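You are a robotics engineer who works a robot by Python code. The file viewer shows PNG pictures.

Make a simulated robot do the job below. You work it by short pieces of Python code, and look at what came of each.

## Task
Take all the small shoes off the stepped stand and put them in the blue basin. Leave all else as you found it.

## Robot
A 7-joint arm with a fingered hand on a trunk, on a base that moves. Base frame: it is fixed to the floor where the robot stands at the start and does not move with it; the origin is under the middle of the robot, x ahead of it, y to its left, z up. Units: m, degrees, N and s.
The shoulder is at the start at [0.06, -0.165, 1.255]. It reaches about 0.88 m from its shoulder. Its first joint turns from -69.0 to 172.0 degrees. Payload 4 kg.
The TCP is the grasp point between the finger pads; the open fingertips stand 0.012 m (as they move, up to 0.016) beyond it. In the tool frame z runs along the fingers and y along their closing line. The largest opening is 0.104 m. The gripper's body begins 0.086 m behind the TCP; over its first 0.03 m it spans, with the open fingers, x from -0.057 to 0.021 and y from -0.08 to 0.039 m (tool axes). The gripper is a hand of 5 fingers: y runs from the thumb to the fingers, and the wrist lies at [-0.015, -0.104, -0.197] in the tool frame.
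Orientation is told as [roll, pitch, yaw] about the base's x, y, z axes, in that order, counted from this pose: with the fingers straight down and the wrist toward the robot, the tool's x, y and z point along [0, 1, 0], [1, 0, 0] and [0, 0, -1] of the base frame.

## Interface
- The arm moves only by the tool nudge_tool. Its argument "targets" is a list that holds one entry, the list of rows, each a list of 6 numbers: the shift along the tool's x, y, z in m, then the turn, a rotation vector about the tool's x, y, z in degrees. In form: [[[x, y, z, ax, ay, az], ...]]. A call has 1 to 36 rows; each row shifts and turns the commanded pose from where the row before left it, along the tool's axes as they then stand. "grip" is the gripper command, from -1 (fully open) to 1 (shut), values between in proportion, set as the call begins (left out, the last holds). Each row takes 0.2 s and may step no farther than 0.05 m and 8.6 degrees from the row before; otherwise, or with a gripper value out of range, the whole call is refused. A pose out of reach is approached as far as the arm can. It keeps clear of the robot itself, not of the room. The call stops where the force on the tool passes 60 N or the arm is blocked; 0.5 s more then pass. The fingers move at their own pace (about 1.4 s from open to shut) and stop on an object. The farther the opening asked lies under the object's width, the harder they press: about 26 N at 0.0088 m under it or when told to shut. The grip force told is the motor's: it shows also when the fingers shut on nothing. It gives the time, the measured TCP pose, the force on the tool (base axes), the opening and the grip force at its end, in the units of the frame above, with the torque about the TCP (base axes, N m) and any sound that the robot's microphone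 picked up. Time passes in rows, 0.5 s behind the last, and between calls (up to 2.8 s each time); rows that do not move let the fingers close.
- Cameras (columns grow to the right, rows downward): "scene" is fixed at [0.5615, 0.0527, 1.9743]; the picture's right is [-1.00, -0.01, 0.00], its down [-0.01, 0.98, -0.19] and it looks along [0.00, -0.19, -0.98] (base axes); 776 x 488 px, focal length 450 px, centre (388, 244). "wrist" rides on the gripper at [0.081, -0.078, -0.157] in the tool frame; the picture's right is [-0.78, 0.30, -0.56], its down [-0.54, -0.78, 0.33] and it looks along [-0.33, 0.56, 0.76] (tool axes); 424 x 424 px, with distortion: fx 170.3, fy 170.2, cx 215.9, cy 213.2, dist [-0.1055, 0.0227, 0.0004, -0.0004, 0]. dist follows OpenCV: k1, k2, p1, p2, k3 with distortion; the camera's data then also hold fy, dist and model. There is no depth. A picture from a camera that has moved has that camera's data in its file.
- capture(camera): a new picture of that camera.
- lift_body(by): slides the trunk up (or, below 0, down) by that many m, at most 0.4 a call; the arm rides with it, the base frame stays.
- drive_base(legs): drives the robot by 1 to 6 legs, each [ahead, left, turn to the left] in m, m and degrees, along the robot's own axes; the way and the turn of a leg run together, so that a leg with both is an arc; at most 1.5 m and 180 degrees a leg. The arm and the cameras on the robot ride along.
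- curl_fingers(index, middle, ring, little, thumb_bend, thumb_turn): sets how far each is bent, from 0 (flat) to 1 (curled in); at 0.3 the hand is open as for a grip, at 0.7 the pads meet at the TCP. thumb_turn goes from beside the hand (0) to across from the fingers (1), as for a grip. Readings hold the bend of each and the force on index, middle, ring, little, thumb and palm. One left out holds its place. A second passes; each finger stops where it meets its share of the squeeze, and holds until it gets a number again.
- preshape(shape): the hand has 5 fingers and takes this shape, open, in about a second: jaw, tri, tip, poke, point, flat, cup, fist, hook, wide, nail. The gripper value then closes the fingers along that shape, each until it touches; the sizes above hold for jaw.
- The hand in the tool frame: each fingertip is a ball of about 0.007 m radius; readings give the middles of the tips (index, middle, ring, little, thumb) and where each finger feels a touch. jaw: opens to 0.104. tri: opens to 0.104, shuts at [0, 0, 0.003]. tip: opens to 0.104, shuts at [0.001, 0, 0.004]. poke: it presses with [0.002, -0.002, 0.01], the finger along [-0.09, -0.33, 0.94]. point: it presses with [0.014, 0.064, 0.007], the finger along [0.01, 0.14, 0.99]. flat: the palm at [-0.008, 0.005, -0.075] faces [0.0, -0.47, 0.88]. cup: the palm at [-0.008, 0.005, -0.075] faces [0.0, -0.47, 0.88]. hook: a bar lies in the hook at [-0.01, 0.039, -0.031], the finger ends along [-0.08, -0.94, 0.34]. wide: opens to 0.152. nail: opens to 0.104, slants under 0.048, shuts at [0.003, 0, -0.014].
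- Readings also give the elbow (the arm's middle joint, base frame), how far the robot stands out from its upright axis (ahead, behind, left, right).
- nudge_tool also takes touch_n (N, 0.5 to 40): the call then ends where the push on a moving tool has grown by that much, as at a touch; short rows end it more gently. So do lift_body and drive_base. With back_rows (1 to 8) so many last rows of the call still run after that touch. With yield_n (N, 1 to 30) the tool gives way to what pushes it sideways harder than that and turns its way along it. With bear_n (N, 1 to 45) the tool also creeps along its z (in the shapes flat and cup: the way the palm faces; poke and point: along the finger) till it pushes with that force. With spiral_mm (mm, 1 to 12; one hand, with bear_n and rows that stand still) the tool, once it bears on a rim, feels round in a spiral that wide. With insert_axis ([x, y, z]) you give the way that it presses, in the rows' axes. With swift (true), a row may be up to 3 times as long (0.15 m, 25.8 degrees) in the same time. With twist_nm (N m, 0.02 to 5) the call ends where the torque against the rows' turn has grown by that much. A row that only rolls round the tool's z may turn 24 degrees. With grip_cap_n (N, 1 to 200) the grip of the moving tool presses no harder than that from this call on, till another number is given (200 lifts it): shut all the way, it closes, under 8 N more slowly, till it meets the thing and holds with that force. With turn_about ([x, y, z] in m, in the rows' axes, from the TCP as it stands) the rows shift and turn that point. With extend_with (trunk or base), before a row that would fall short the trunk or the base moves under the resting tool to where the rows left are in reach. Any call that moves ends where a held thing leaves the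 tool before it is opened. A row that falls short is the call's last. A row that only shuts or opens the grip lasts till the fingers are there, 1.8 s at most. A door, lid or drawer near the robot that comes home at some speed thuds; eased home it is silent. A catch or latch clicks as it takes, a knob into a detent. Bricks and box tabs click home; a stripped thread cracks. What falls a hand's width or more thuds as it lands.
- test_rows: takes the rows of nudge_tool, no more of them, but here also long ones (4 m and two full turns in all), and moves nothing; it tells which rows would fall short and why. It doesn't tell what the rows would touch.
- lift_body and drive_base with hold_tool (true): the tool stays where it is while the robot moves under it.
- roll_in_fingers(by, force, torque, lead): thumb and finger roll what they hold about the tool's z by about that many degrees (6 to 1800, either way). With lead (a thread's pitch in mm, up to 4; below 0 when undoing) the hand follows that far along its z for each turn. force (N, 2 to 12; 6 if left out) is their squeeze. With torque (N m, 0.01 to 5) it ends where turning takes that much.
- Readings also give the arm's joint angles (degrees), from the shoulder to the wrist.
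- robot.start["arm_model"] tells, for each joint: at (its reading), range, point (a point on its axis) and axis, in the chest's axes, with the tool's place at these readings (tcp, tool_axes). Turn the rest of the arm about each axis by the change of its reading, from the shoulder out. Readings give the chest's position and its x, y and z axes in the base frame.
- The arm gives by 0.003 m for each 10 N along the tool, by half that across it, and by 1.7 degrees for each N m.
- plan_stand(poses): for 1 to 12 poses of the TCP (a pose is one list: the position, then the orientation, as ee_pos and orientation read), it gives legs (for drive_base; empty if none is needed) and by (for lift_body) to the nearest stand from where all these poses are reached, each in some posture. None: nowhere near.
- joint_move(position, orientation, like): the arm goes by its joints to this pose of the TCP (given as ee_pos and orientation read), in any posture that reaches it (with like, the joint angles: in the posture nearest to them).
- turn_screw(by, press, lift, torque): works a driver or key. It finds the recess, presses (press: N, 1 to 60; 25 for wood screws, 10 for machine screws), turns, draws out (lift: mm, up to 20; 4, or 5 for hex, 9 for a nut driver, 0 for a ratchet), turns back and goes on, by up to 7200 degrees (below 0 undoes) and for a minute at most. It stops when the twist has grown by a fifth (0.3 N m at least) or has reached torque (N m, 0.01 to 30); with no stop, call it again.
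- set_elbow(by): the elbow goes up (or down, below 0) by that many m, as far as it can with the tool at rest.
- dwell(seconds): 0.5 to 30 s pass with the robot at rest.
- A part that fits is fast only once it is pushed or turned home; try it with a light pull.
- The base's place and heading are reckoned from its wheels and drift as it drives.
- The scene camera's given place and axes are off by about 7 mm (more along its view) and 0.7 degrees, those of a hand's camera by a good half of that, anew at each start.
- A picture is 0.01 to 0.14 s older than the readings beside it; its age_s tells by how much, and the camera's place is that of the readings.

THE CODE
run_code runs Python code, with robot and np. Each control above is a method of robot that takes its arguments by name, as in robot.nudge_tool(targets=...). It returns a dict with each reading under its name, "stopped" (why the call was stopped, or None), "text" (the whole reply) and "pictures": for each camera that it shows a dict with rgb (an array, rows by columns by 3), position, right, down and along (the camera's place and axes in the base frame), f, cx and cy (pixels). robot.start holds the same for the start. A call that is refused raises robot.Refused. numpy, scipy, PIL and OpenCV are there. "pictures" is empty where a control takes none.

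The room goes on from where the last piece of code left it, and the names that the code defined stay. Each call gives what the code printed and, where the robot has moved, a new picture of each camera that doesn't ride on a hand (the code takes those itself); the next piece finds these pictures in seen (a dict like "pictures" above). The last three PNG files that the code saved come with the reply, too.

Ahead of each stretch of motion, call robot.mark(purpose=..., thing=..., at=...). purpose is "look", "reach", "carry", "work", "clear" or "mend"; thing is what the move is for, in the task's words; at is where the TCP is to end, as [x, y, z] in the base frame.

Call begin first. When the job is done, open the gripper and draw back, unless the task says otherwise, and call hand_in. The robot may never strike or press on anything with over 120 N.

Request:
begin()

```text
The code runs in /workdir/runs/start0.
t: 0.0
ee_pos: [0.3211, -0.4119, 1.1675]
orientation: [0.1, -0.1, 0.1]
wrist_force: [0.0, -0.4, -0.1]
wrist_torque: [-0.02, 0.01, 0.01]
grip_width: 0.1038
grasp_force: 0.0
shape: jaw
bend: [0.3, 0.3, 0.3, 0.3, 0.3, 0.97]
finger forces: [0.1, 0.1, 0.0, 0.1, 0.0, 0.0]
fingertips: [[0.0063, 0.0584, 0.0033], [-0.0107, 0.0595, 0.0043], [-0.028, 0.0589, -0.0003], [-0.0432, 0.057, -0.0195], [0.0005, -0.0589, 0.0026]]
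joint angles: [49.3, 133.8, -48.5, 129.1, 114.0, -43.3, 4.4]
elbow: [-0.102, -0.4228, 1.4128]
trunk travel left (down, up): [-0.75, 0.16]
robot x, y, heading: [0.0016, -0.0026, 0.2]
stands out: [0.397, 0.24, 0.24, 0.502]
chest position: [0.001, -0.0041, 1.2554]
chest axes: [[1.0, 0.0, 0.0], [0.0, 1.0, 0.0037], [0.0, -0.0037, 1.0]]
at 0 s; pictures: scene
```

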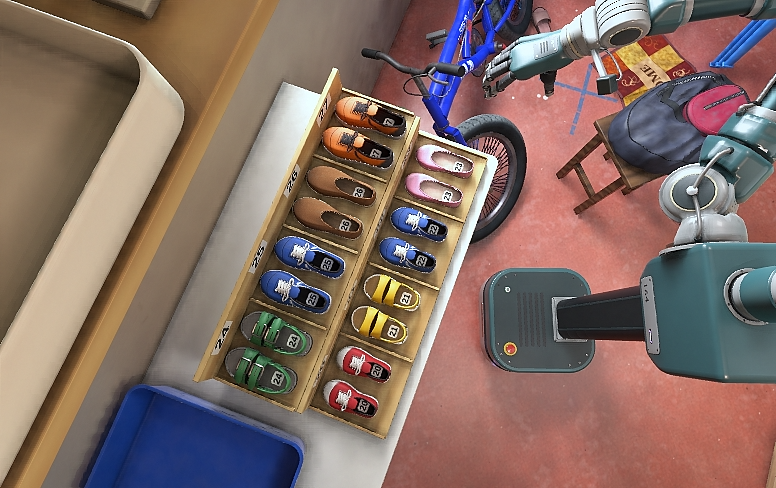

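```python
from PIL import Image
import cv2
print(robot.start.keys())
for k,v in robot.start.items():
    if k not in('pictures','text'): print(k,v)
p=robot.start['pictures']['scene']
print({k:v for k,v in p.items() if k!='rgb'})
im=Image.fromarray(p['rgb'])
im.resize((1552,976),Image.LANCZOS).save('s0.png')
im.crop((170,50,520,460)).resize((1400,1640),Image.LANCZOS).save('s1.png')
```

```text
dict_keys(['stopped', 'text', 't', 'ee_pos', 'orientation', 'wrist_force', 'wrist_torque', 'grip_width', 'grasp_force', 'shape', 'bend', 'finger forces', 'fingertips', 'joint angles', 'elbow', 'trunk travel left (down, up)', 'robot x, y, heading', 'stands out', 'chest position', 'chest axes', 'pictures', 'arm_model'])
stopped None
t 0.0
ee_pos [0.3211, -0.4119, 1.1675]
orientation [0.1, -0.1, 0.1]
wrist_force [0.0, -0.4, -0.1]
wrist_torque [-0.02, 0.01, 0.01]
grip_width 0.1038
grasp_force 0.0
shape jaw
bend [0.3, 0.3, 0.3, 0.3, 0.3, 0.97]
finger forces [0.1, 0.1, 0.0, 0.1, 0.0, 0.0]
fingertips [[0.0063, 0.0584, 0.0033], [-0.0107, 0.0595, 0.0043], [-0.028, 0.0589, -0.0003], [-0.0432, 0.057, -0.0195], [0.0005, -0.0589, 0.0026]]
joint angles [49.3, 133.8, -48.5, 129.1, 114.0, -43.3, 4.4]
elbow [-0.102, -0.4228, 1.4128]
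trunk travel left (down, up) [-0.75, 0.16]
robot x, y, heading [0.0016, -0.0026, 0.2]
stands out [0.397, 0.24, 0.24, 0.502]
chest position [0.001, -0.0041, 1.2554]
chest axes [[1.0, 0.0, 0.0], [0.0, 1.0, 0.0037], [0.0, -0.0037, 1.0]]
arm_model {'at': [49.25, 133.75, -48.55, 129.06, 113.98, -43.34, 4.37], 'range': [[-66.0, 170.0], [-23.0, 147.0], [-147.0, 147.0], [2.0, 144.0], [-164.0, 164.0], [-115.0, 115.0], [-172.0, 172.0]], 'point': [[0.06, -0.0904, 0.0002], [0.06, -0.1604, 0.0005], [0.0065, -0.2339, 0.0468], [-0.1013, -0.4158, 0.1579], [0.0019, -0.4281, 0.1494], [0.2161, -0.4168, 0.1125], [0.2492, -0.417, 0.0686]], 'axis': [[0.0, -1.0, 0.0037], [-0.6527, -0.0028, -0.7576], [-0.5239, -0.7207, 0.454], [0.1269, 0.461, 0.8783], [0.9841, 0.0521, -0.1696], [0.0617, -0.9968, 0.0516], [0.6016, -0.0042, -0.7988]], 'slides': [False, False, False, False, False, False, False], 'tcp': [0.3205, -0.4029, -0.0848], 'tool_axes': [[-0.0008, 1.0, -0.0058], [1.0, 0.0008, -0.0002], [-0.0002, -0.0058, -1.0]]}
{'position': array([0.5615, 0.0527, 1.9743]), 'right': array([-1.    , -0.0068,  0.    ]), 'down': array([-0.0067,  0.9817, -0.1905]), 'along': array([ 0.0013, -0.1905, -0.9817]), 'f': 449.6, 'cx': 388.0, 'cy': 244.0, 'age_s': 0.023}
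at 0 s; pictures: s0.png, s1.png
```

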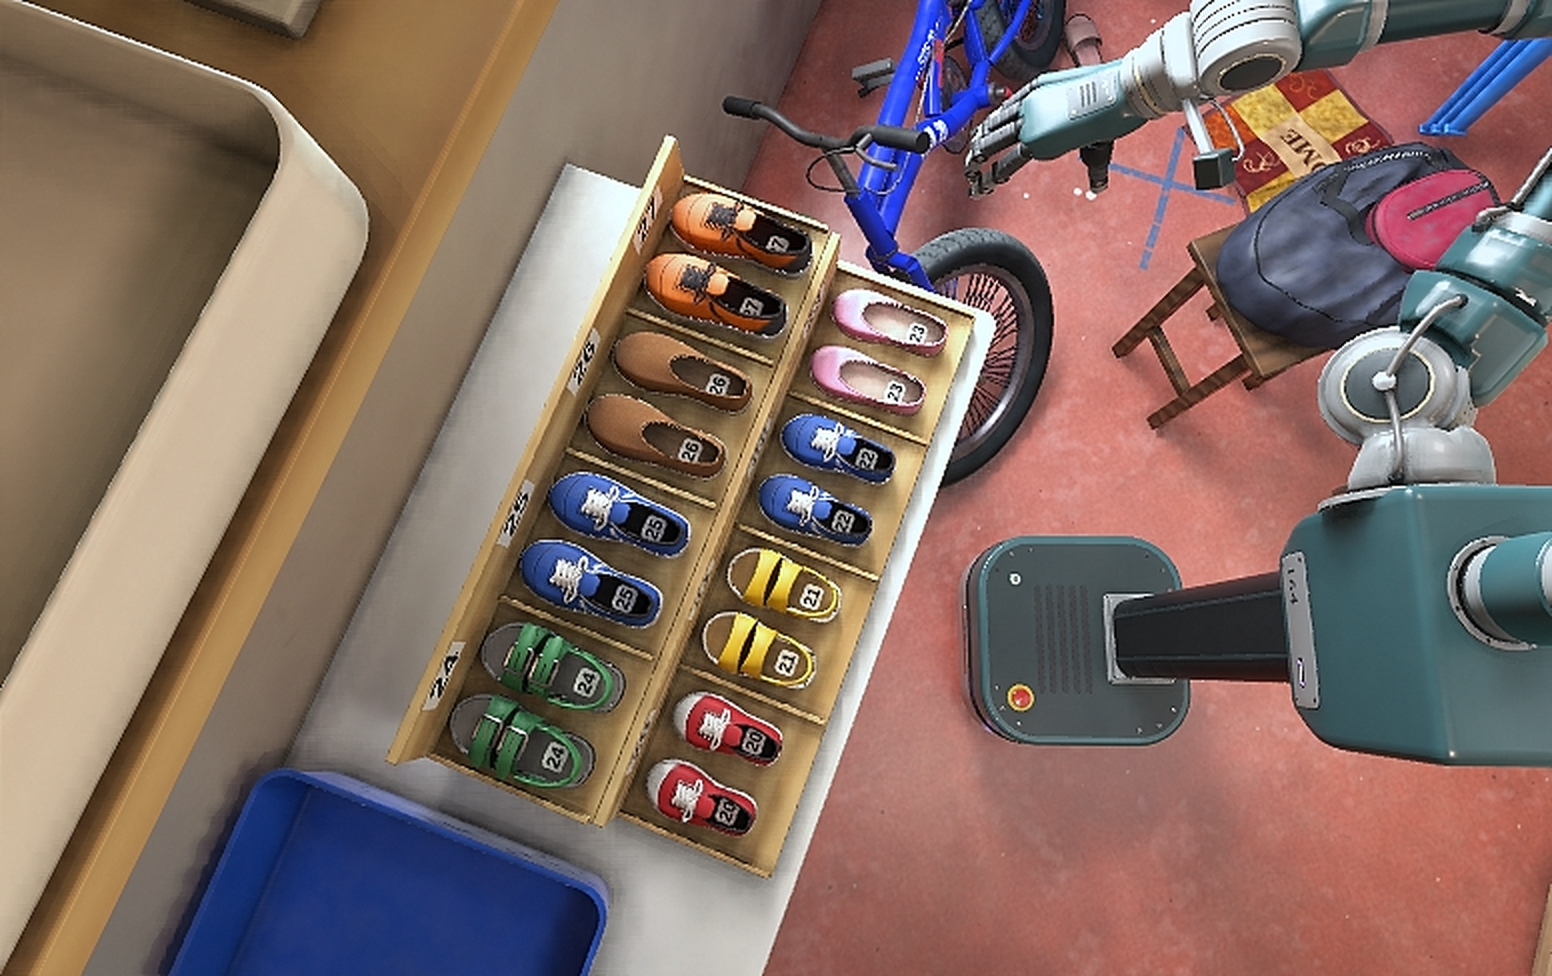

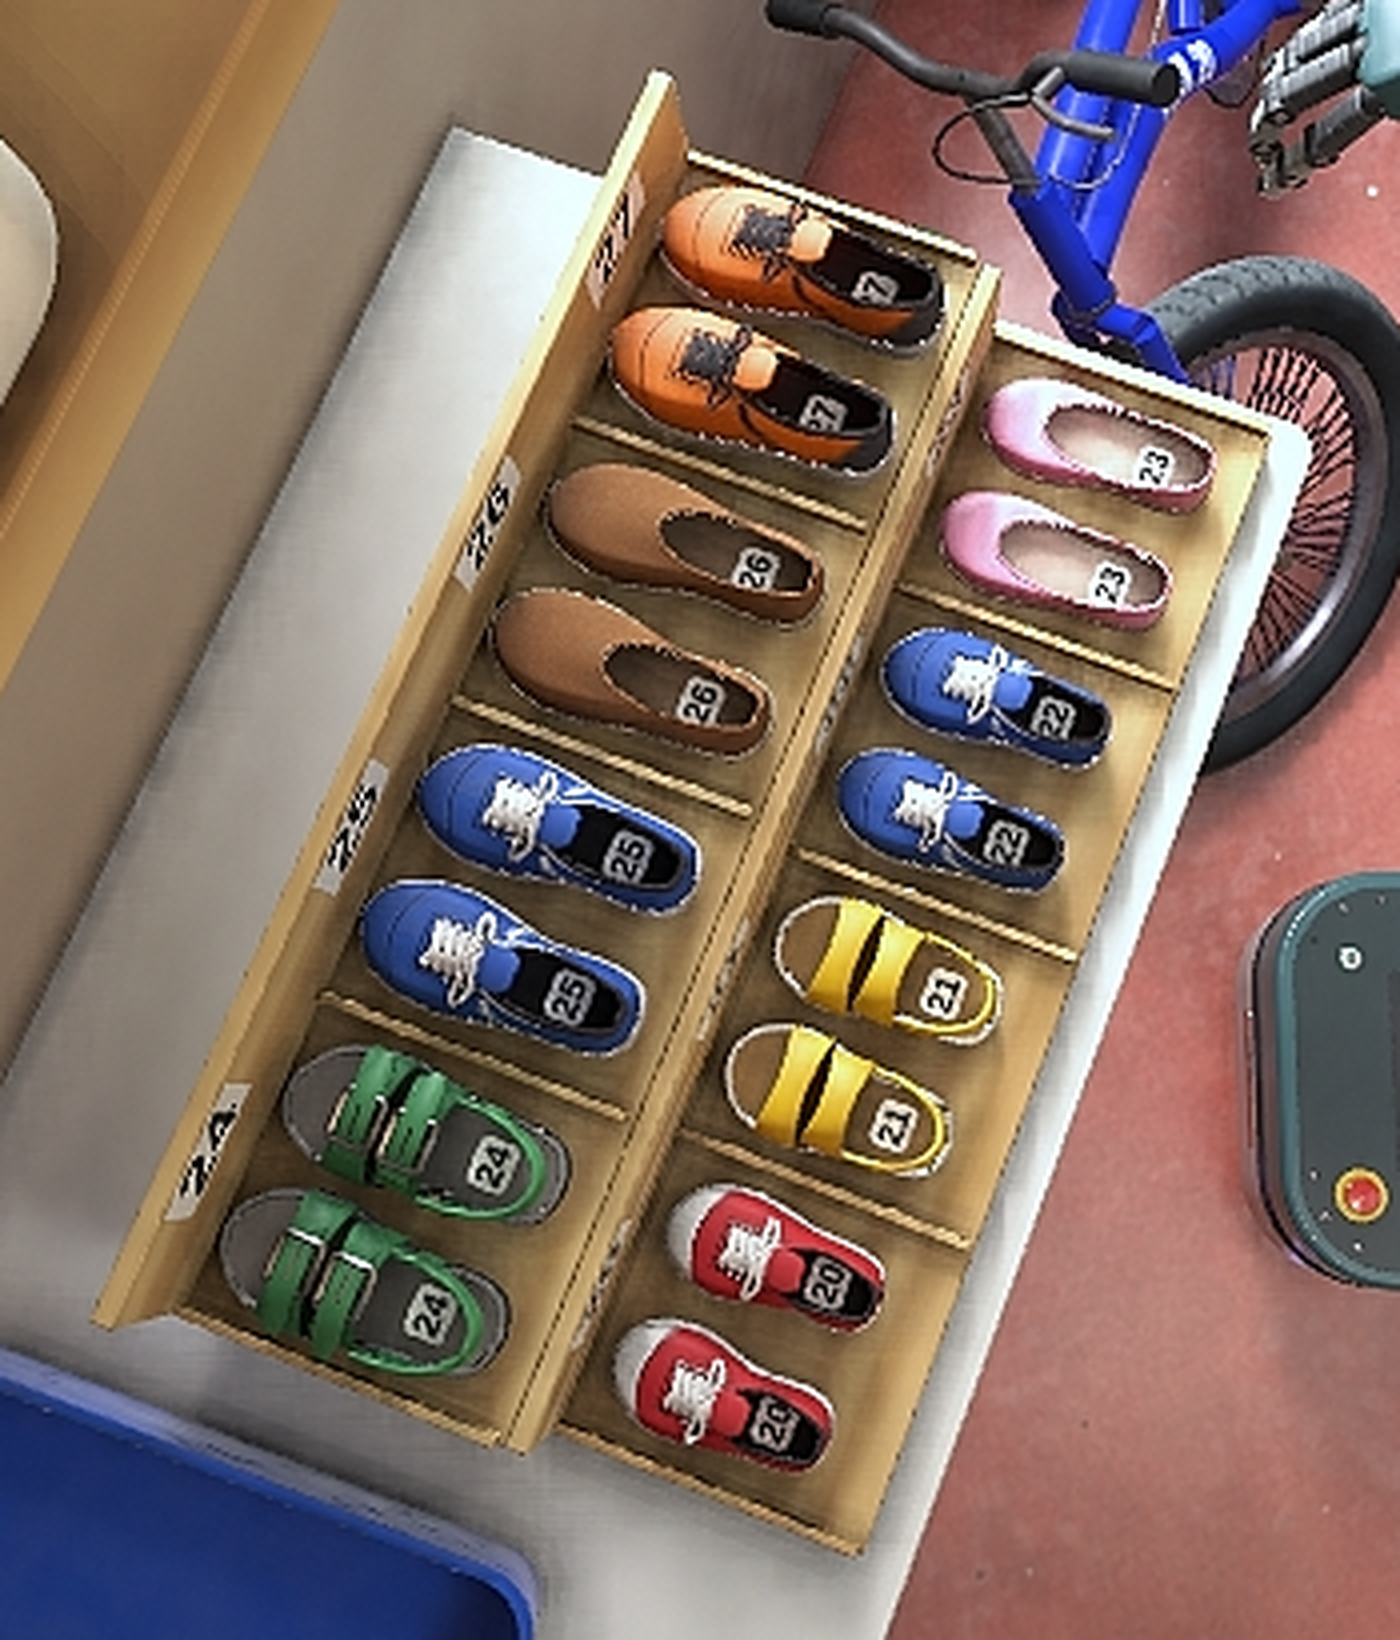

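```python
r=robot.capture(camera='wrist')
print(r.keys())
w0=r['pictures']['wrist']
print({k:v for k,v in w0.items() if k!='rgb'})
Image.fromarray(w0['rgb']).resize((1272,1272),Image.LANCZOS).save('w0.png')
s0=robot.start['pictures']['scene']
```

```text
dict_keys(['stopped', 'text', 'taken', 'pictures'])
{'position': array([ 0.2412, -0.3322,  1.3232]), 'right': array([ 0.2963, -0.7763,  0.5563]), 'down': array([-0.777 , -0.5347, -0.3323]), 'along': array([ 0.5554, -0.3338, -0.7617]), 'f': 170.3, 'cx': 215.9, 'cy': 213.2, 'fy': 170.2, 'dist': array([-0.1055,  0.0227,  0.0004, -0.0004,  0.    ]), 'model': 'radial', 'age_s': 0.023}
at 0 s; pictures: w0.png
```

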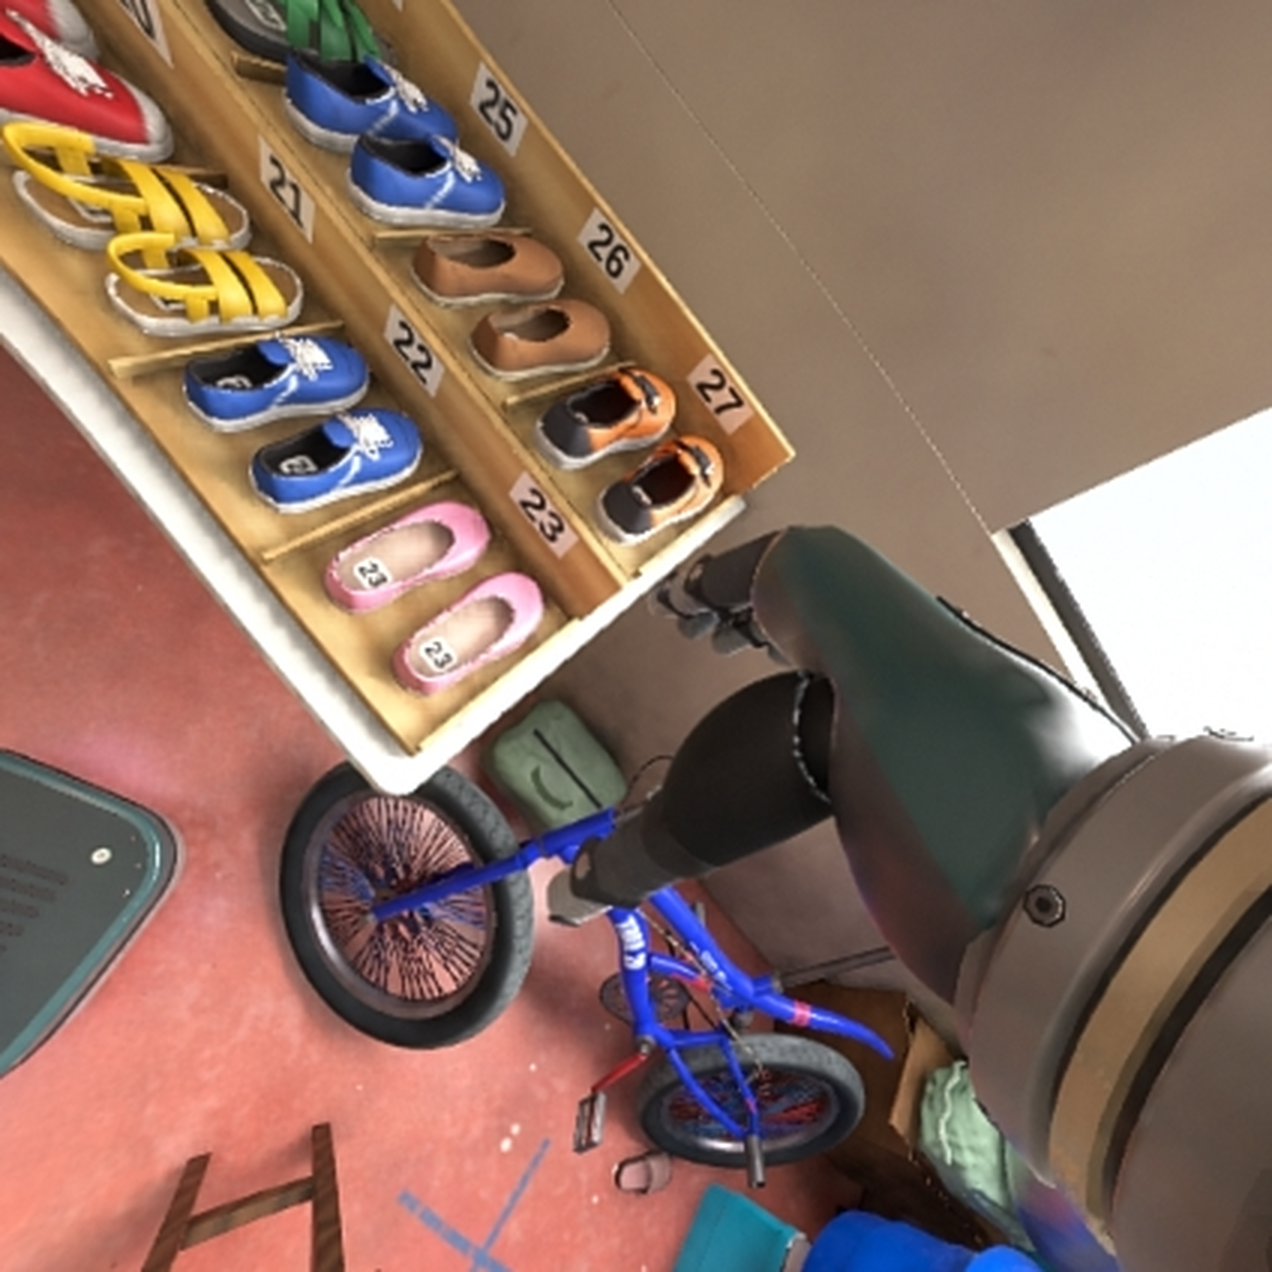

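```python
def ray(cam,u,v):
    if 'dist' in cam:
        K=np.array([[cam['f'],0,cam['cx']],[0,cam['fy'],cam['cy']],[0,0,1]])
        x,y=cv2.undistortPointsIter(np.array([[[u,v]]],float),K,np.array(cam['dist'],float),None,None,(cv2.TERM_CRITERIA_COUNT|cv2.TERM_CRITERIA_EPS,100,1e-9))[0,0]
    else:
        x=(u-cam['cx'])/cam['f'];y=(v-cam['cy'])/cam['f']
    d=np.array(cam['along'])+x*np.array(cam['right'])+y*np.array(cam['down'])
    return np.array(cam['position']),d/np.linalg.norm(d)
def proj(cam,P):
    P=np.atleast_2d(P)-np.array(cam['position'])
    z=P@np.array(cam['along']);x=P@np.array(cam['right'])/z;y=P@np.array(cam['down'])/z
    if 'dist' in cam:
        k1,k2,p1,p2,k3=cam['dist'];r2=x*x+y*y
        s=1+k1*r2+k2*r2*r2+k3*r2**3
        x,y=x*s+2*p1*x*y+p2*(r2+2*x*x),y*s+p1*(r2+2*y*y)+2*p2*x*y
    return np.stack([cam['cx']+cam['f']*x,cam['cy']+cam.get('fy',cam['f'])*y],1)
def tri(obs):
    A=np.zeros((3,3));b=np.zeros(3);R=[]
    for c,u,v in obs:
        o,d=ray(c,u,v);M=np.eye(3)-np.outer(d,d);A+=M;b+=M@o;R.append((o,M))
    P=np.linalg.solve(A,b)
    return P,[round(float(np.linalg.norm(M@(P-o))),4) for o,M in R]
def onz(cam,u,v,z):
    o,d=ray(cam,u,v);return o+d*(z-o[2])/d[2]
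S=lambda a,b:(s0,170+a/4-.5,50+b/4-.5)
W=lambda a,b:(w0,a/3-.5,b/3-.5)
C={'backtop':((660,75),(793,452)),'lowfront':((1265,425),(417,748)),'23r':((1153,467),(437,657)),'23l':((1110,585),(372,574)),
'22r':((1052,718),(297,465)),'div1':((1172,688),(265,556)),'div2':((1075,955),(112,364)),'udiv1':((865,527),(508,402)),'udiv2':((750,810),(377,237)),
'L27':((617,237),(720,395)),'L26':((490,525),(608,250)),'L25':((352,827),(500,108)),'tabcorner':((1305,430),(398,790)),'estop':((1351,958),(100,856))}
np.set_printoptions(precision=4,suppress=True,linewidth=150)
for k,(a,b) in C.items(): print(k,*tri([S(*a),W(*b)]))
Image.fromarray(w0['rgb']).crop((0,0,280,280)).resize((1680,1680),Image.BICUBIC).save('w0.png')
```

```text
backtop [ 0.6799 -0.499   1.1006] [0.0005, 0.0005]
lowfront [ 0.3277 -0.3631  0.9501] [0.0016, 0.0016]
23r [ 0.3952 -0.3408  0.9409] [0.0001, 0.0001]
23l [ 0.4235 -0.2668  0.9426] [0.0013, 0.0013]
22r [ 0.4597 -0.181   0.9562] [0.0001, 0.0001]
div1 [ 0.3897 -0.2043  0.9446] [0.0028, 0.0028]
div2 [ 0.4496 -0.0464  0.946 ] [0.003, 0.003]
udiv1 [ 0.5695 -0.2738  1.0274] [0.0019, 0.0019]
udiv2 [ 0.6302 -0.1148  1.0283] [0.0022, 0.0022]
L27 [ 0.703  -0.4165  1.0798] [0.0001, 0.0001]
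L26 [ 0.7639 -0.2549  1.0809] [0.0015, 0.0015]
L25 [ 0.8258 -0.096   1.0847] [0.0032, 0.0032]
tabcorner [ 0.2998 -0.3671  0.9339] [0.0011, 0.0011]
estop [ 0.1276 -0.1058  0.3131] [0.0058, 0.0058]
at 0 s; pictures: w0.png
```

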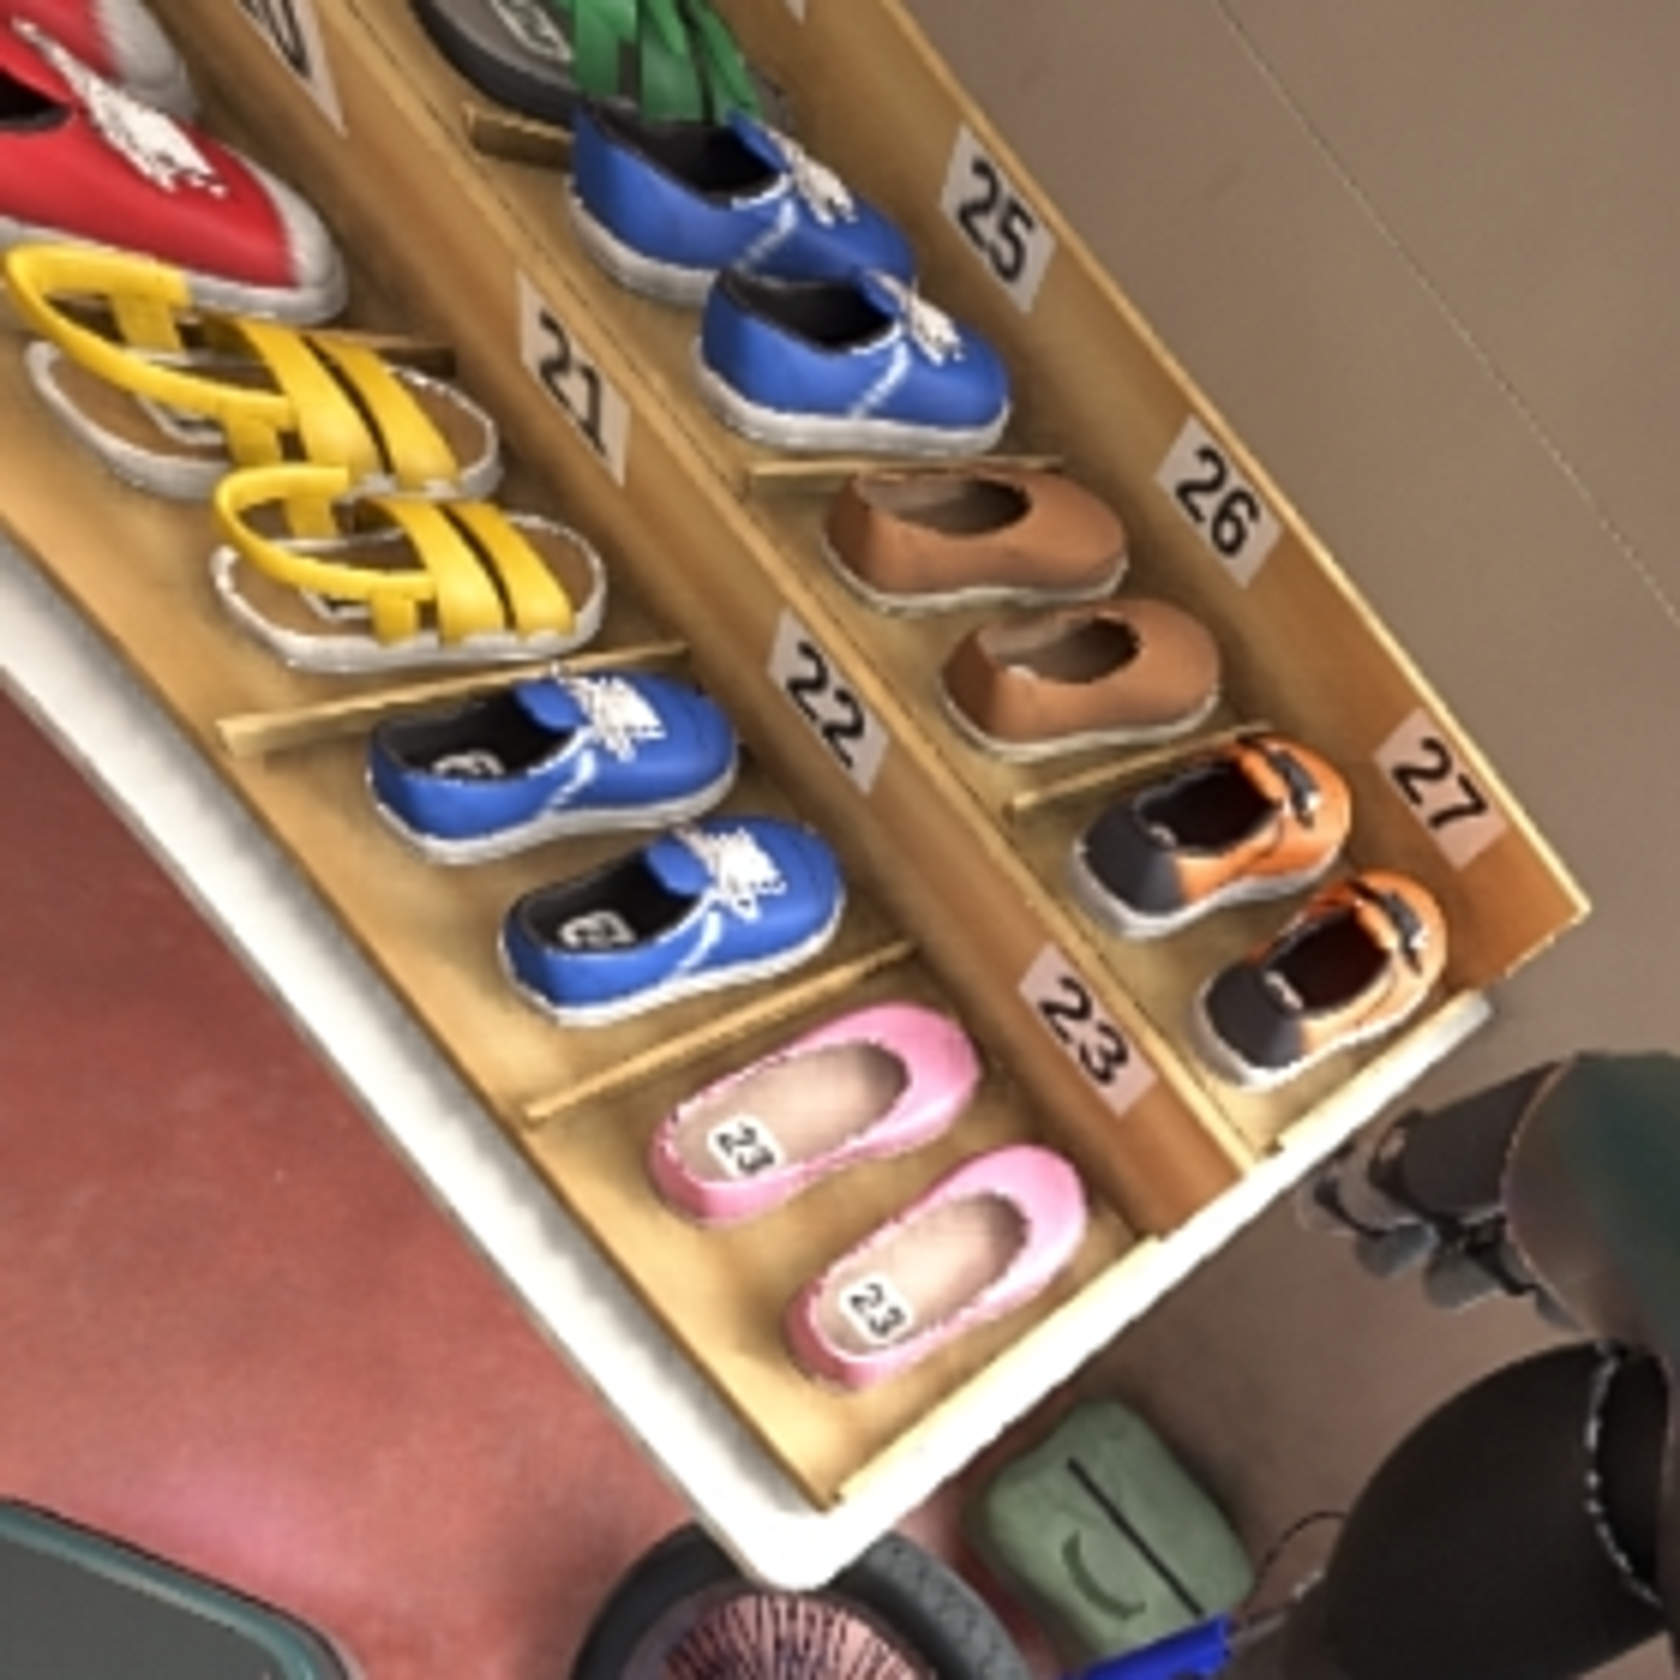

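```python
p1=onz(s0,*S(1265,425)[1:],0.945);p2=onz(s0,*S(862,1550)[1:],0.945)
d=(p2-p1)[:2];print(p1,p2,np.linalg.norm(d),np.degrees(np.arctan2(d[0],d[1])))
TH=-np.arctan2(d[0],d[1])
Aa=np.array([np.cos(TH),np.sin(TH),0]);Ll=np.array([-np.sin(TH),np.cos(TH),0]);Zz=np.array([0,0,1.])
RS=np.stack([Aa,Ll,Zz],1)
toS=lambda P:np.asarray(P)@RS
toB=lambda p:RS@np.asarray(p,float)
def ortho(cam,z,ar,lr,res=0.0007,grid=0.05,name=None):
    a=np.arange(ar[1],ar[0],-res);l=np.arange(lr[1],lr[0],-res)
    LL,AA=np.meshgrid(l,a)
    P=AA.reshape(-1,1)*Aa+LL.reshape(-1,1)*Ll+z*Zz
    uv=proj(cam,P).astype(np.float32)
    bad=((P-cam['position'])@cam['along']<=0.01)
    uv[bad]=-100
    im=cv2.remap(cam['rgb'],uv[:,0].reshape(AA.shape),uv[:,1].reshape(AA.shape),cv2.INTER_CUBIC)
    im=np.ascontiguousarray(im)
    ov=im.copy()
    for g in np.arange(np.ceil(ar[0]/grid)*grid,ar[1],grid):
        y=int(round((ar[1]-g)/res));cv2.line(ov,(0,y),(im.shape[1],y),(0,255,255),1);cv2.putText(im,'%.2f'%g,(2,y-2),0,0.5,(255,255,255),1);cv2.putText(ov,'%.2f'%g,(2,y-2),0,0.5,(255,255,255),1)
    for g in np.arange(np.ceil(lr[0]/grid)*grid,lr[1],grid):
        x=int(round((lr[1]-g)/res));cv2.line(ov,(x,0),(x,im.shape[0]),(0,255,255),1);cv2.putText(im,'%.2f'%g,(x+2,14),0,0.5,(255,255,255),1);cv2.putText(ov,'%.2f'%g,(x+2,14),0,0.5,(255,255,255),1)
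    im=cv2.addWeighted(im,.65,ov,.35,0)
    if name: Image.fromarray(im).save(name)
    return im
_=ortho(s0,0.95,(0.35,1.1),(-0.35,0.85),name='o1.png')
_=ortho(s0,1.03,(0.55,0.9),(-0.3,0.55),res=0.0005,name='o2.png')
for k,(a,b) in C.items(): print(k,toS(tri([S(*a),W(*b)])[0]))
print(toS(s0['position']))
```

```text
[ 0.3274 -0.3666  0.945 ] [0.5664 0.2762 0.945 ] 0.6858470217448291 20.399917792445606
backtop [ 0.8112 -0.2307  1.1006]
lowfront [ 0.4337 -0.2261  0.9501]
23r [ 0.4892 -0.1817  0.9409]
23l [ 0.49   -0.1025  0.9426]
22r [ 0.4939 -0.0094  0.9562]
div1 [ 0.4365 -0.0556  0.9446]
div2 [0.4376 0.1132 0.946 ]
udiv1 [ 0.6292 -0.0581  1.0274]
udiv2 [0.6307 0.112  1.0283]
L27 [ 0.8041 -0.1454  1.0798]
L26 [0.8049 0.0274 1.0809]
L25 [0.8075 0.1979 1.0847]
tabcorner [ 0.409  -0.2396  0.9339]
estop [ 0.1565 -0.0547  0.3131]
[0.5079 0.2451 1.9743]
at 0 s; pictures: o1.png, o2.png
```

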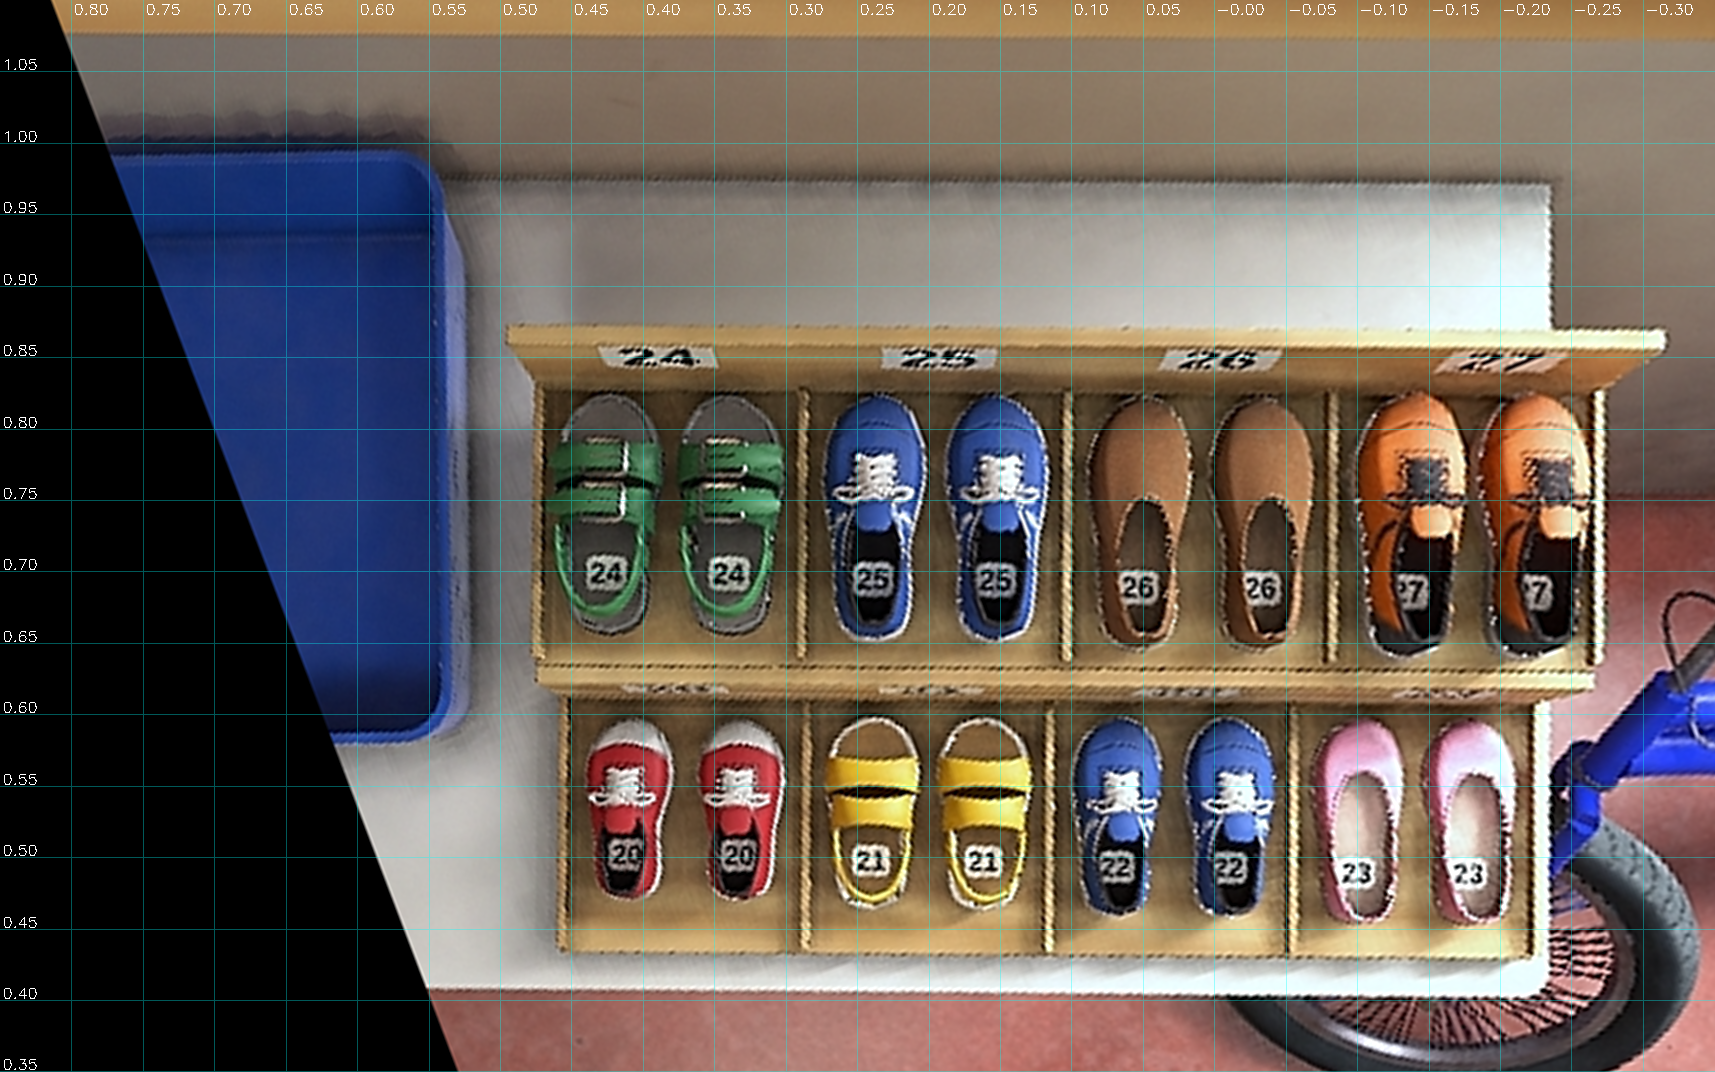

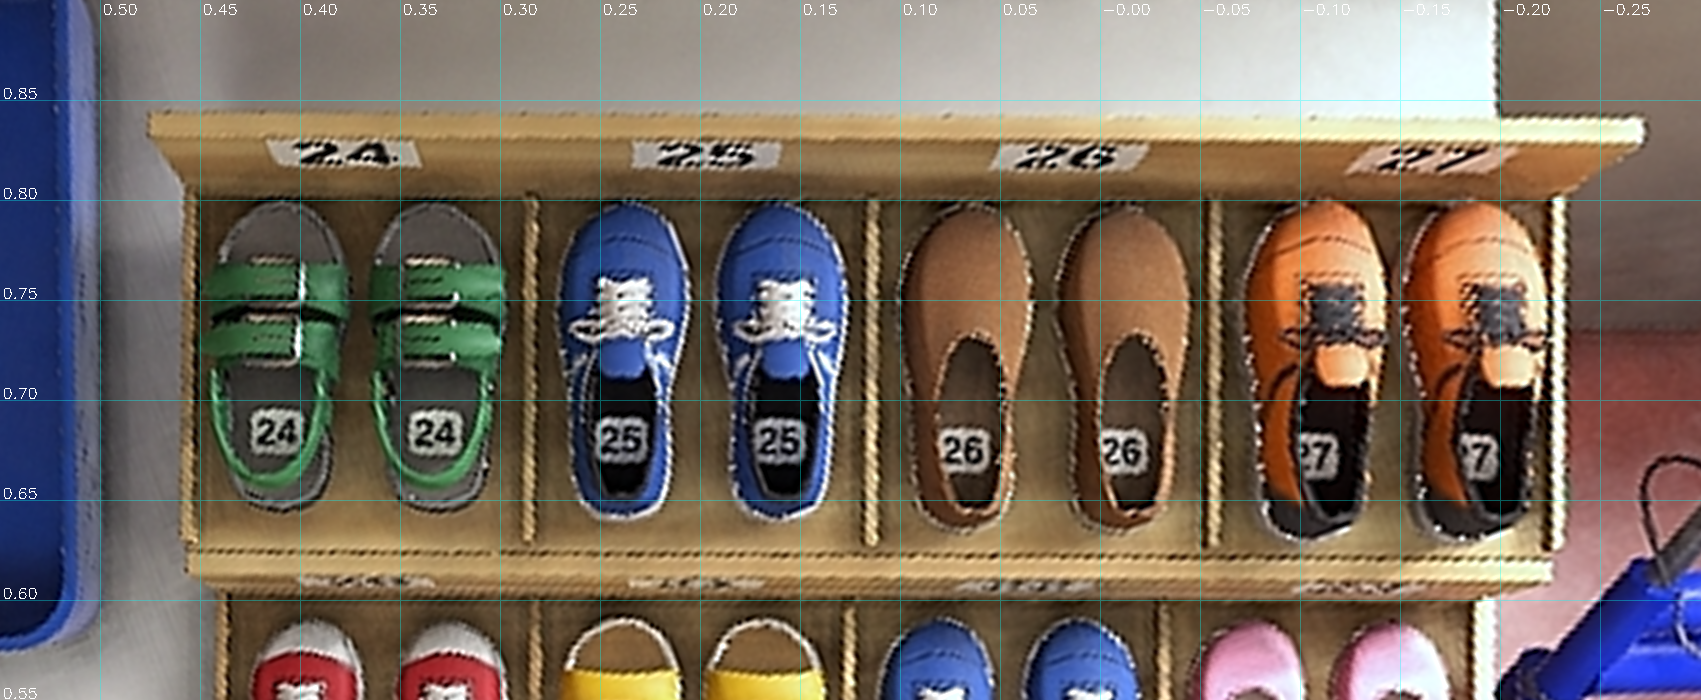

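```python
from scipy.spatial.transform import Rotation as Rot
from scipy.optimize import least_squares
AM=robot.start['arm_model']
R0=np.array([[0,1,0],[1,0,0],[0,0,-1.]]).T
def o2R(o): return Rot.from_euler('xyz',o,degrees=True).as_matrix()@R0
def R2o(R): return Rot.from_matrix(R@R0.T).as_euler('xyz',degrees=True)
def RtS(yaw=90,pitch=0,roll=0):
    # tool rotation in base frame; yaw in stand axes, then tilt about stand l (pitch) and a (roll)
    return RS@Rot.from_euler('zyx',[yaw,pitch,roll],degrees=True).as_matrix()@R0
def fk(q):
    R=np.eye(3);t=np.zeros(3);pts=[]
    for i in range(7):
        p=np.array(AM['point'][i]);ax=np.array(AM['axis'][i]);ax=ax/np.linalg.norm(ax)
        pts.append(R@p+t)
        Ri=Rot.from_rotvec(ax*np.radians(q[i]-AM['at'][i])).as_matrix()
        t=t+R@(p-Ri@p);R=R@Ri
    return R@np.array(AM['tcp'])+t,R@np.array(AM['tool_axes']).T,np.array(pts)
print(fk(AM['at']))
def pose(p,**k): return list(map(float,toB(p)))+list(map(float,R2o(RtS(**k))))
print(pose([0.5,0.4,0.97]))
for name,ps in {'all':[[0.51,0.415,0.96],[0.70,0.41,1.05],[0.70,-0.18,1.05],[0.5,-0.18,0.96],[0.85,0.65,0.96],[0.66,0.65,0.96]],
 'left':[[0.51,0.415,0.96],[0.70,0.41,1.05],[0.70,0.15,1.05],[0.5,0.15,0.96],[0.85,0.9,0.96],[0.66,0.9,0.96]],
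 'all2':[[0.51,0.415,0.96],[0.70,0.41,1.05],[0.70,-0.18,1.05],[0.5,-0.18,0.96],[0.85,0.8,0.96],[0.66,0.9,0.96]]}.items():
    try:
        r=robot.plan_stand(poses=[pose(p) for p in ps]);print(name,r['text'])
    except Exception as e: print(name,e)
```

```text
(array([ 0.3205, -0.4029, -0.0848]), array([[-0.0008,  1.    , -0.0002],
       [ 1.    ,  0.0008, -0.0058],
       [-0.0058, -0.0002, -1.    ]]), array([[ 0.06  , -0.0904,  0.0002],
       [ 0.06  , -0.1604,  0.0005],
       [ 0.0065, -0.2339,  0.0468],
       [-0.1013, -0.4158,  0.1579],
       [ 0.0019, -0.4281,  0.1494],
       [ 0.2161, -0.4168,  0.1125],
       [ 0.2492, -0.417 ,  0.0686]]))
[0.6080695258162592, 0.2006276445896471, 0.97, 0.0, 0.0, 69.6000822075544]
all legs: [[0.45, 0.15, 0.0]]
by: 0.1
left legs: [[0.6, 0.45, 0.0]]
by: 0.1
all2 legs: None
by: None
at 0 s; pictures: scene
```

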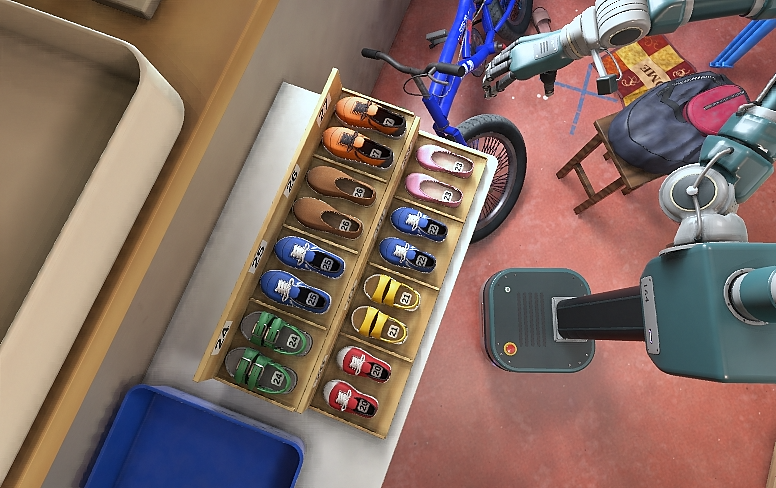

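```python
RNG=np.array(AM['range'])
PT=np.array(AM['point']);AX=np.array(AM['axis']);AX/=np.linalg.norm(AX,axis=1)[:,None];AT=np.array(AM['at'])
def rod(ax,t):
    K=np.array([[0,-ax[2],ax[1]],[ax[2],0,-ax[0]],[-ax[1],ax[0],0]]);return np.eye(3)+np.sin(t)*K+(1-np.cos(t))*K@K
def fk(q):
    R=np.eye(3);t=np.zeros(3);pts=[];axs=[]
    for i in range(7):
        p=PT[i];pts.append(R@p+t);axs.append(R@AX[i])
        Ri=rod(AX[i],np.radians(q[i]-AT[i]))
        t=t+R@(p-Ri@p);R=R@Ri
    return R@np.array(AM['tcp'])+t,R@np.array(AM['tool_axes']).T,np.array(pts),np.array(axs)
def ik(P,R,q0,n=80):
    q=np.array(q0,float)
    for it in range(n):
        p,Rc,pts,axs=fk(q)
        e=np.r_[P-p,0.3*Rot.from_matrix(R@Rc.T).as_rotvec()]
        if np.linalg.norm(e)<3e-4: break
        J=np.r_[np.cross(axs,p-pts).T,0.3*axs.T]
        for k in range(3):
            dq=J.T@np.linalg.solve(J@J.T+0.0004*np.eye(6),e)
            bad=((q<=RNG[:,0]+1e-6)&(dq<0))|((q>=RNG[:,1]-1e-6)&(dq>0))
            if not bad.any(): break
            J[:,bad]=0
        dq=np.degrees(dq);m=np.abs(dq).max()
        if m>15: dq*=15/m
        q=np.clip(q+dq,RNG[:,0],RNG[:,1])
    return q,np.linalg.norm(e),pts
def chest(ac,lc,h,z):
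    return toB([ac,lc,z]),RS@Rot.from_euler('z',h,degrees=True).as_matrix()
def ikS(ch,p,R,q0):
    c,Rc=ch
    return ik(Rc.T@(toB(p)-c),Rc.T@R,q0)
p,Rc,pts,axs=fk(AT)
print((pts-p)@Rc)
for ac,lc,h,z in [(0.17,0.45,20,1.255),(0.17,0.45,45,1.255),(0.17,0.35,60,1.255),(0.17,0.25,90,1.255),(0.22,0.35,60,1.255)]:
    ch=chest(ac,lc,h,z);print(ac,lc,h,z,'shoulder',toS(ch[0]+ch[1]@PT[1]))
    for a,zz in[(0.87,0.97),(0.7,1.05),(0.66,0.97),(0.5,0.96)]:
        for yaw in (90,):
            q=AT.copy();s=''
            for l in np.arange(-0.2,1.01,0.1):
                q2,e,pts=ikS(ch,[a,l,zz],RtS(yaw),q)
                if e<1e-3:q=q2
                s+=' %4.1f:%s'%(l,'%3d'%q2[3] if e<1e-3 else '  -')
            print(a,s)
```

```text
[[ 0.3122 -0.2603 -0.0868]
 [ 0.2422 -0.2603 -0.0867]
 [ 0.1685 -0.3139 -0.1325]
 [-0.014  -0.4219 -0.2425]
 [-0.0263 -0.3187 -0.234 ]
 [-0.015  -0.1045 -0.1972]
 [-0.0149 -0.0713 -0.1533]]
0.17 0.45 20 1.255 shoulder [0.2812 0.3198 1.2555]
0.87  -0.2:  - -0.1:  -  0.0:  -  0.1:  -  0.2: 28  0.3: 46  0.4: 52  0.5: 50  0.6: 39  0.7:  -  0.8:  -  0.9:  -  1.0:  -
0.7  -0.2:  - -0.1:  -  0.0: 53  0.1: 77  0.2: 91  0.3:100  0.4:104  0.5:103  0.6: 96  0.7: 84  0.8: 66  0.9: 33  1.0:  -
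0.66  -0.2:  - -0.1:  9  0.0: 62  0.1: 83  0.2: 98  0.3:107  0.4:111  0.5:110  0.6:103  0.7: 91  0.8: 73  0.9: 45  1.0:  -
0.5  -0.2:  - -0.1: 63  0.0: 90  0.1:110  0.2:125  0.3:136  0.4:141  0.5:139  0.6:131  0.7:117  0.8:100  0.9: 77  1.0:  -
0.17 0.45 45 1.255 shoulder [0.3258 0.379  1.2555]
0.87  -0.2:  - -0.1:  -  0.0:  -  0.1:  -  0.2: 40  0.3: 58  0.4: 67  0.5: 69  0.6: 65  0.7: 54  0.8: 29  0.9:  -  1.0:  -
0.7  -0.2:  - -0.1:  -  0.0: 47  0.1: 75  0.2: 93  0.3:105  0.4:112  0.5:114  0.6:111  0.7:102  0.8: 88  0.9: 67  1.0: 31
0.66  -0.2:  - -0.1:  -  0.0: 55  0.1: 81  0.2: 99  0.3:111  0.4:119  0.5:120  0.6:117  0.7:108  0.8: 94  0.9: 74  1.0: 42
0.5  -0.2:  - -0.1: 47  0.0: 80  0.1:103  0.2:122  0.3:136  0.4:  -  0.5:  -  0.6:143  0.7:  -  0.8:  -  0.9:  -  1.0:  -
0.17 0.35 60 1.255 shoulder [0.3389 0.3218 1.2555]
0.87  -0.2:  - -0.1:  -  0.0:  -  0.1: 34  0.2: 57  0.3: 68  0.4: 73  0.5: 71  0.6: 64  0.7: 49  0.8:  -  0.9:  -  1.0:  -
0.7  -0.2:  - -0.1: 31  0.0: 68  0.1: 89  0.2:103  0.3:113  0.4:117  0.5:116  0.6:109  0.7: 97  0.8: 80  0.9: 54  1.0:  -
0.66  -0.2:  - -0.1: 42  0.0:  -  0.1:  -  0.2:109  0.3:119  0.4:123  0.5:122  0.6:115  0.7:103  0.8: 85  0.9: 61  1.0:  -
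0.5  -0.2: 19 -0.1:  -  0.0:  -  0.1:  -  0.2:  -  0.3:  -  0.4:  -  0.5:  -  0.6:139  0.7:  -  0.8:  -  0.9:  -  1.0:  -
0.17 0.25 90 1.255 shoulder [0.3304 0.31   1.2555]
0.87  -0.2:  - -0.1:  -  0.0:  -  0.1: 33  0.2: 56  0.3: 66  0.4: 70  0.5: 68  0.6: 60  0.7: 42  0.8:  -  0.9:  -  1.0:  -
0.7  -0.2:  - -0.1:  -  0.0:  -  0.1:  -  0.2:  -  0.3:  -  0.4:115  0.5:113  0.6:106  0.7: 94  0.8: 76  0.9: 47  1.0:  -
0.66  -0.2:  - -0.1:  -  0.0:  -  0.1:  -  0.2:  -  0.3:  -  0.4:121  0.5:119  0.6:112  0.7: 99  0.8: 81  0.9: 55  1.0:  -
0.5  -0.2:  - -0.1:  -  0.0:  -  0.1:  -  0.2:  -  0.3:  -  0.4:  -  0.5:  -  0.6:137  0.7:122  0.8:103  0.9: 80  1.0: 46
0.22 0.35 60 1.255 shoulder [0.3889 0.3218 1.2555]
0.87  -0.2:  - -0.1:  -  0.0: 15  0.1: 56  0.2: 73  0.3: 83  0.4: 87  0.5: 86  0.6: 79  0.7: 66  0.8: 43  0.9:  -  1.0:  -
0.7  -0.2:  - -0.1: 48  0.0:  -  0.1:  -  0.2:  -  0.3:123  0.4:127  0.5:126  0.6:119  0.7:106  0.8: 89  0.9: 66  1.0: 14
0.66  -0.2:  - -0.1:  -  0.0: 83  0.1:102  0.2:117  0.3:128  0.4:132  0.5:131  0.6:123  0.7:111  0.8:  -  0.9:  -  1.0:  -
0.5  -0.2: 31 -0.1:  -  0.0:  -  0.1:  -  0.2:  -  0.3:  -  0.4:  -  0.5:  -  0.6:  -  0.7:  -  0.8:  -  0.9:  -  1.0:  -
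at 0 s; pictures: none, as the robot has not moved
```

```python
from scipy.spatial.transform import Slerp
last=robot.start
def cur():
    return np.array(last['ee_pos']),o2R(last['orientation'])
def rows_from(P0,R0_,poses):
    rows=[];P,R=P0,R0_
    for p,r in poses:
        rows.append([float(x) for x in np.r_[R.T@(p-P),Rot.from_matrix(R.T@r).as_rotvec(degrees=True)]]);P,R=p,r
    return rows
def test_stand(ac,lc,h,wps,dz=0):
    c,Rc=chest(ac,lc,h,0)
    x,y,hd=last['robot x, y, heading'];Rn=Rot.from_euler('z',hd,degrees=True).as_matrix();cn=np.array([x,y,0])
    poses=[(cn+Rn@Rc.T@(toB(w[:3])-c)-[0,0,dz],Rn@Rc.T@RtS(*w[3:])) for w in wps]
    return robot.test_rows(targets=[rows_from(*cur(),poses)])
for st in [(0.16,0.55,20.4),(0.16,0.55,35)]:
    print(st)
    print(test_stand(*st,[[0.51,0.415,1.15,90],[0.51,0.415,0.96,90],[0.51,0.415,1.15,90],[0.66,0.9,1.15,90],[0.66,0.9,0.96,90],[0.66,0.9,1.15,90],[0.51,0.16,1.15,90],[0.51,0.16,0.96,90],[0.51,0.16,1.15,90]])['text'])
    print(test_stand(*st,[[0.7,0.16,1.15,90],[0.7,0.16,1.04,90],[0.7,0.16,1.17,90],[0.85,0.85,1.17,90],[0.85,0.85,0.96,90]])['text'])
```

```text
(0.16, 0.55, 20.4)
every row is in reach
fingertips at the last pose, as now bent (base frame): [[0.209, -0.431, 1.147], [0.226, -0.436, 1.146], [0.241, -0.442, 1.15], [0.255, -0.449, 1.169], [0.174, -0.543, 1.149]]
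would fall short: row 4, 5 (row 4: the arm is stretched; short by 0.045 m and 0.0 degrees; no clear posture reaches the last pose from here; it does with the base 0.1 m ahead and 0.0 to the left; it does with the tool turned by [13.0, -27.0, 0.0] degrees about the base axes; with extend_with the robot looks for a place from which the rows are in reach)
fingertips at the last pose, as now bent (base frame): [[0.767, 0.098, 0.956], [0.783, 0.093, 0.955], [0.799, 0.087, 0.959], [0.812, 0.08, 0.978], [0.732, -0.014, 0.957]]
(0.16, 0.55, 35)
every row is in reach
fingertips at the last pose, as now bent (base frame): [[0.094, -0.47, 1.148], [0.109, -0.478, 1.147], [0.122, -0.488, 1.151], [0.134, -0.498, 1.17], [0.032, -0.569, 1.149]]
every row is in reach
fingertips at the last pose, as now bent (base frame): [[0.767, -0.098, 0.956], [0.781, -0.107, 0.955], [0.795, -0.117, 0.959], [0.807, -0.127, 0.978], [0.705, -0.197, 0.957]]
at 0 s; pictures: scene
```

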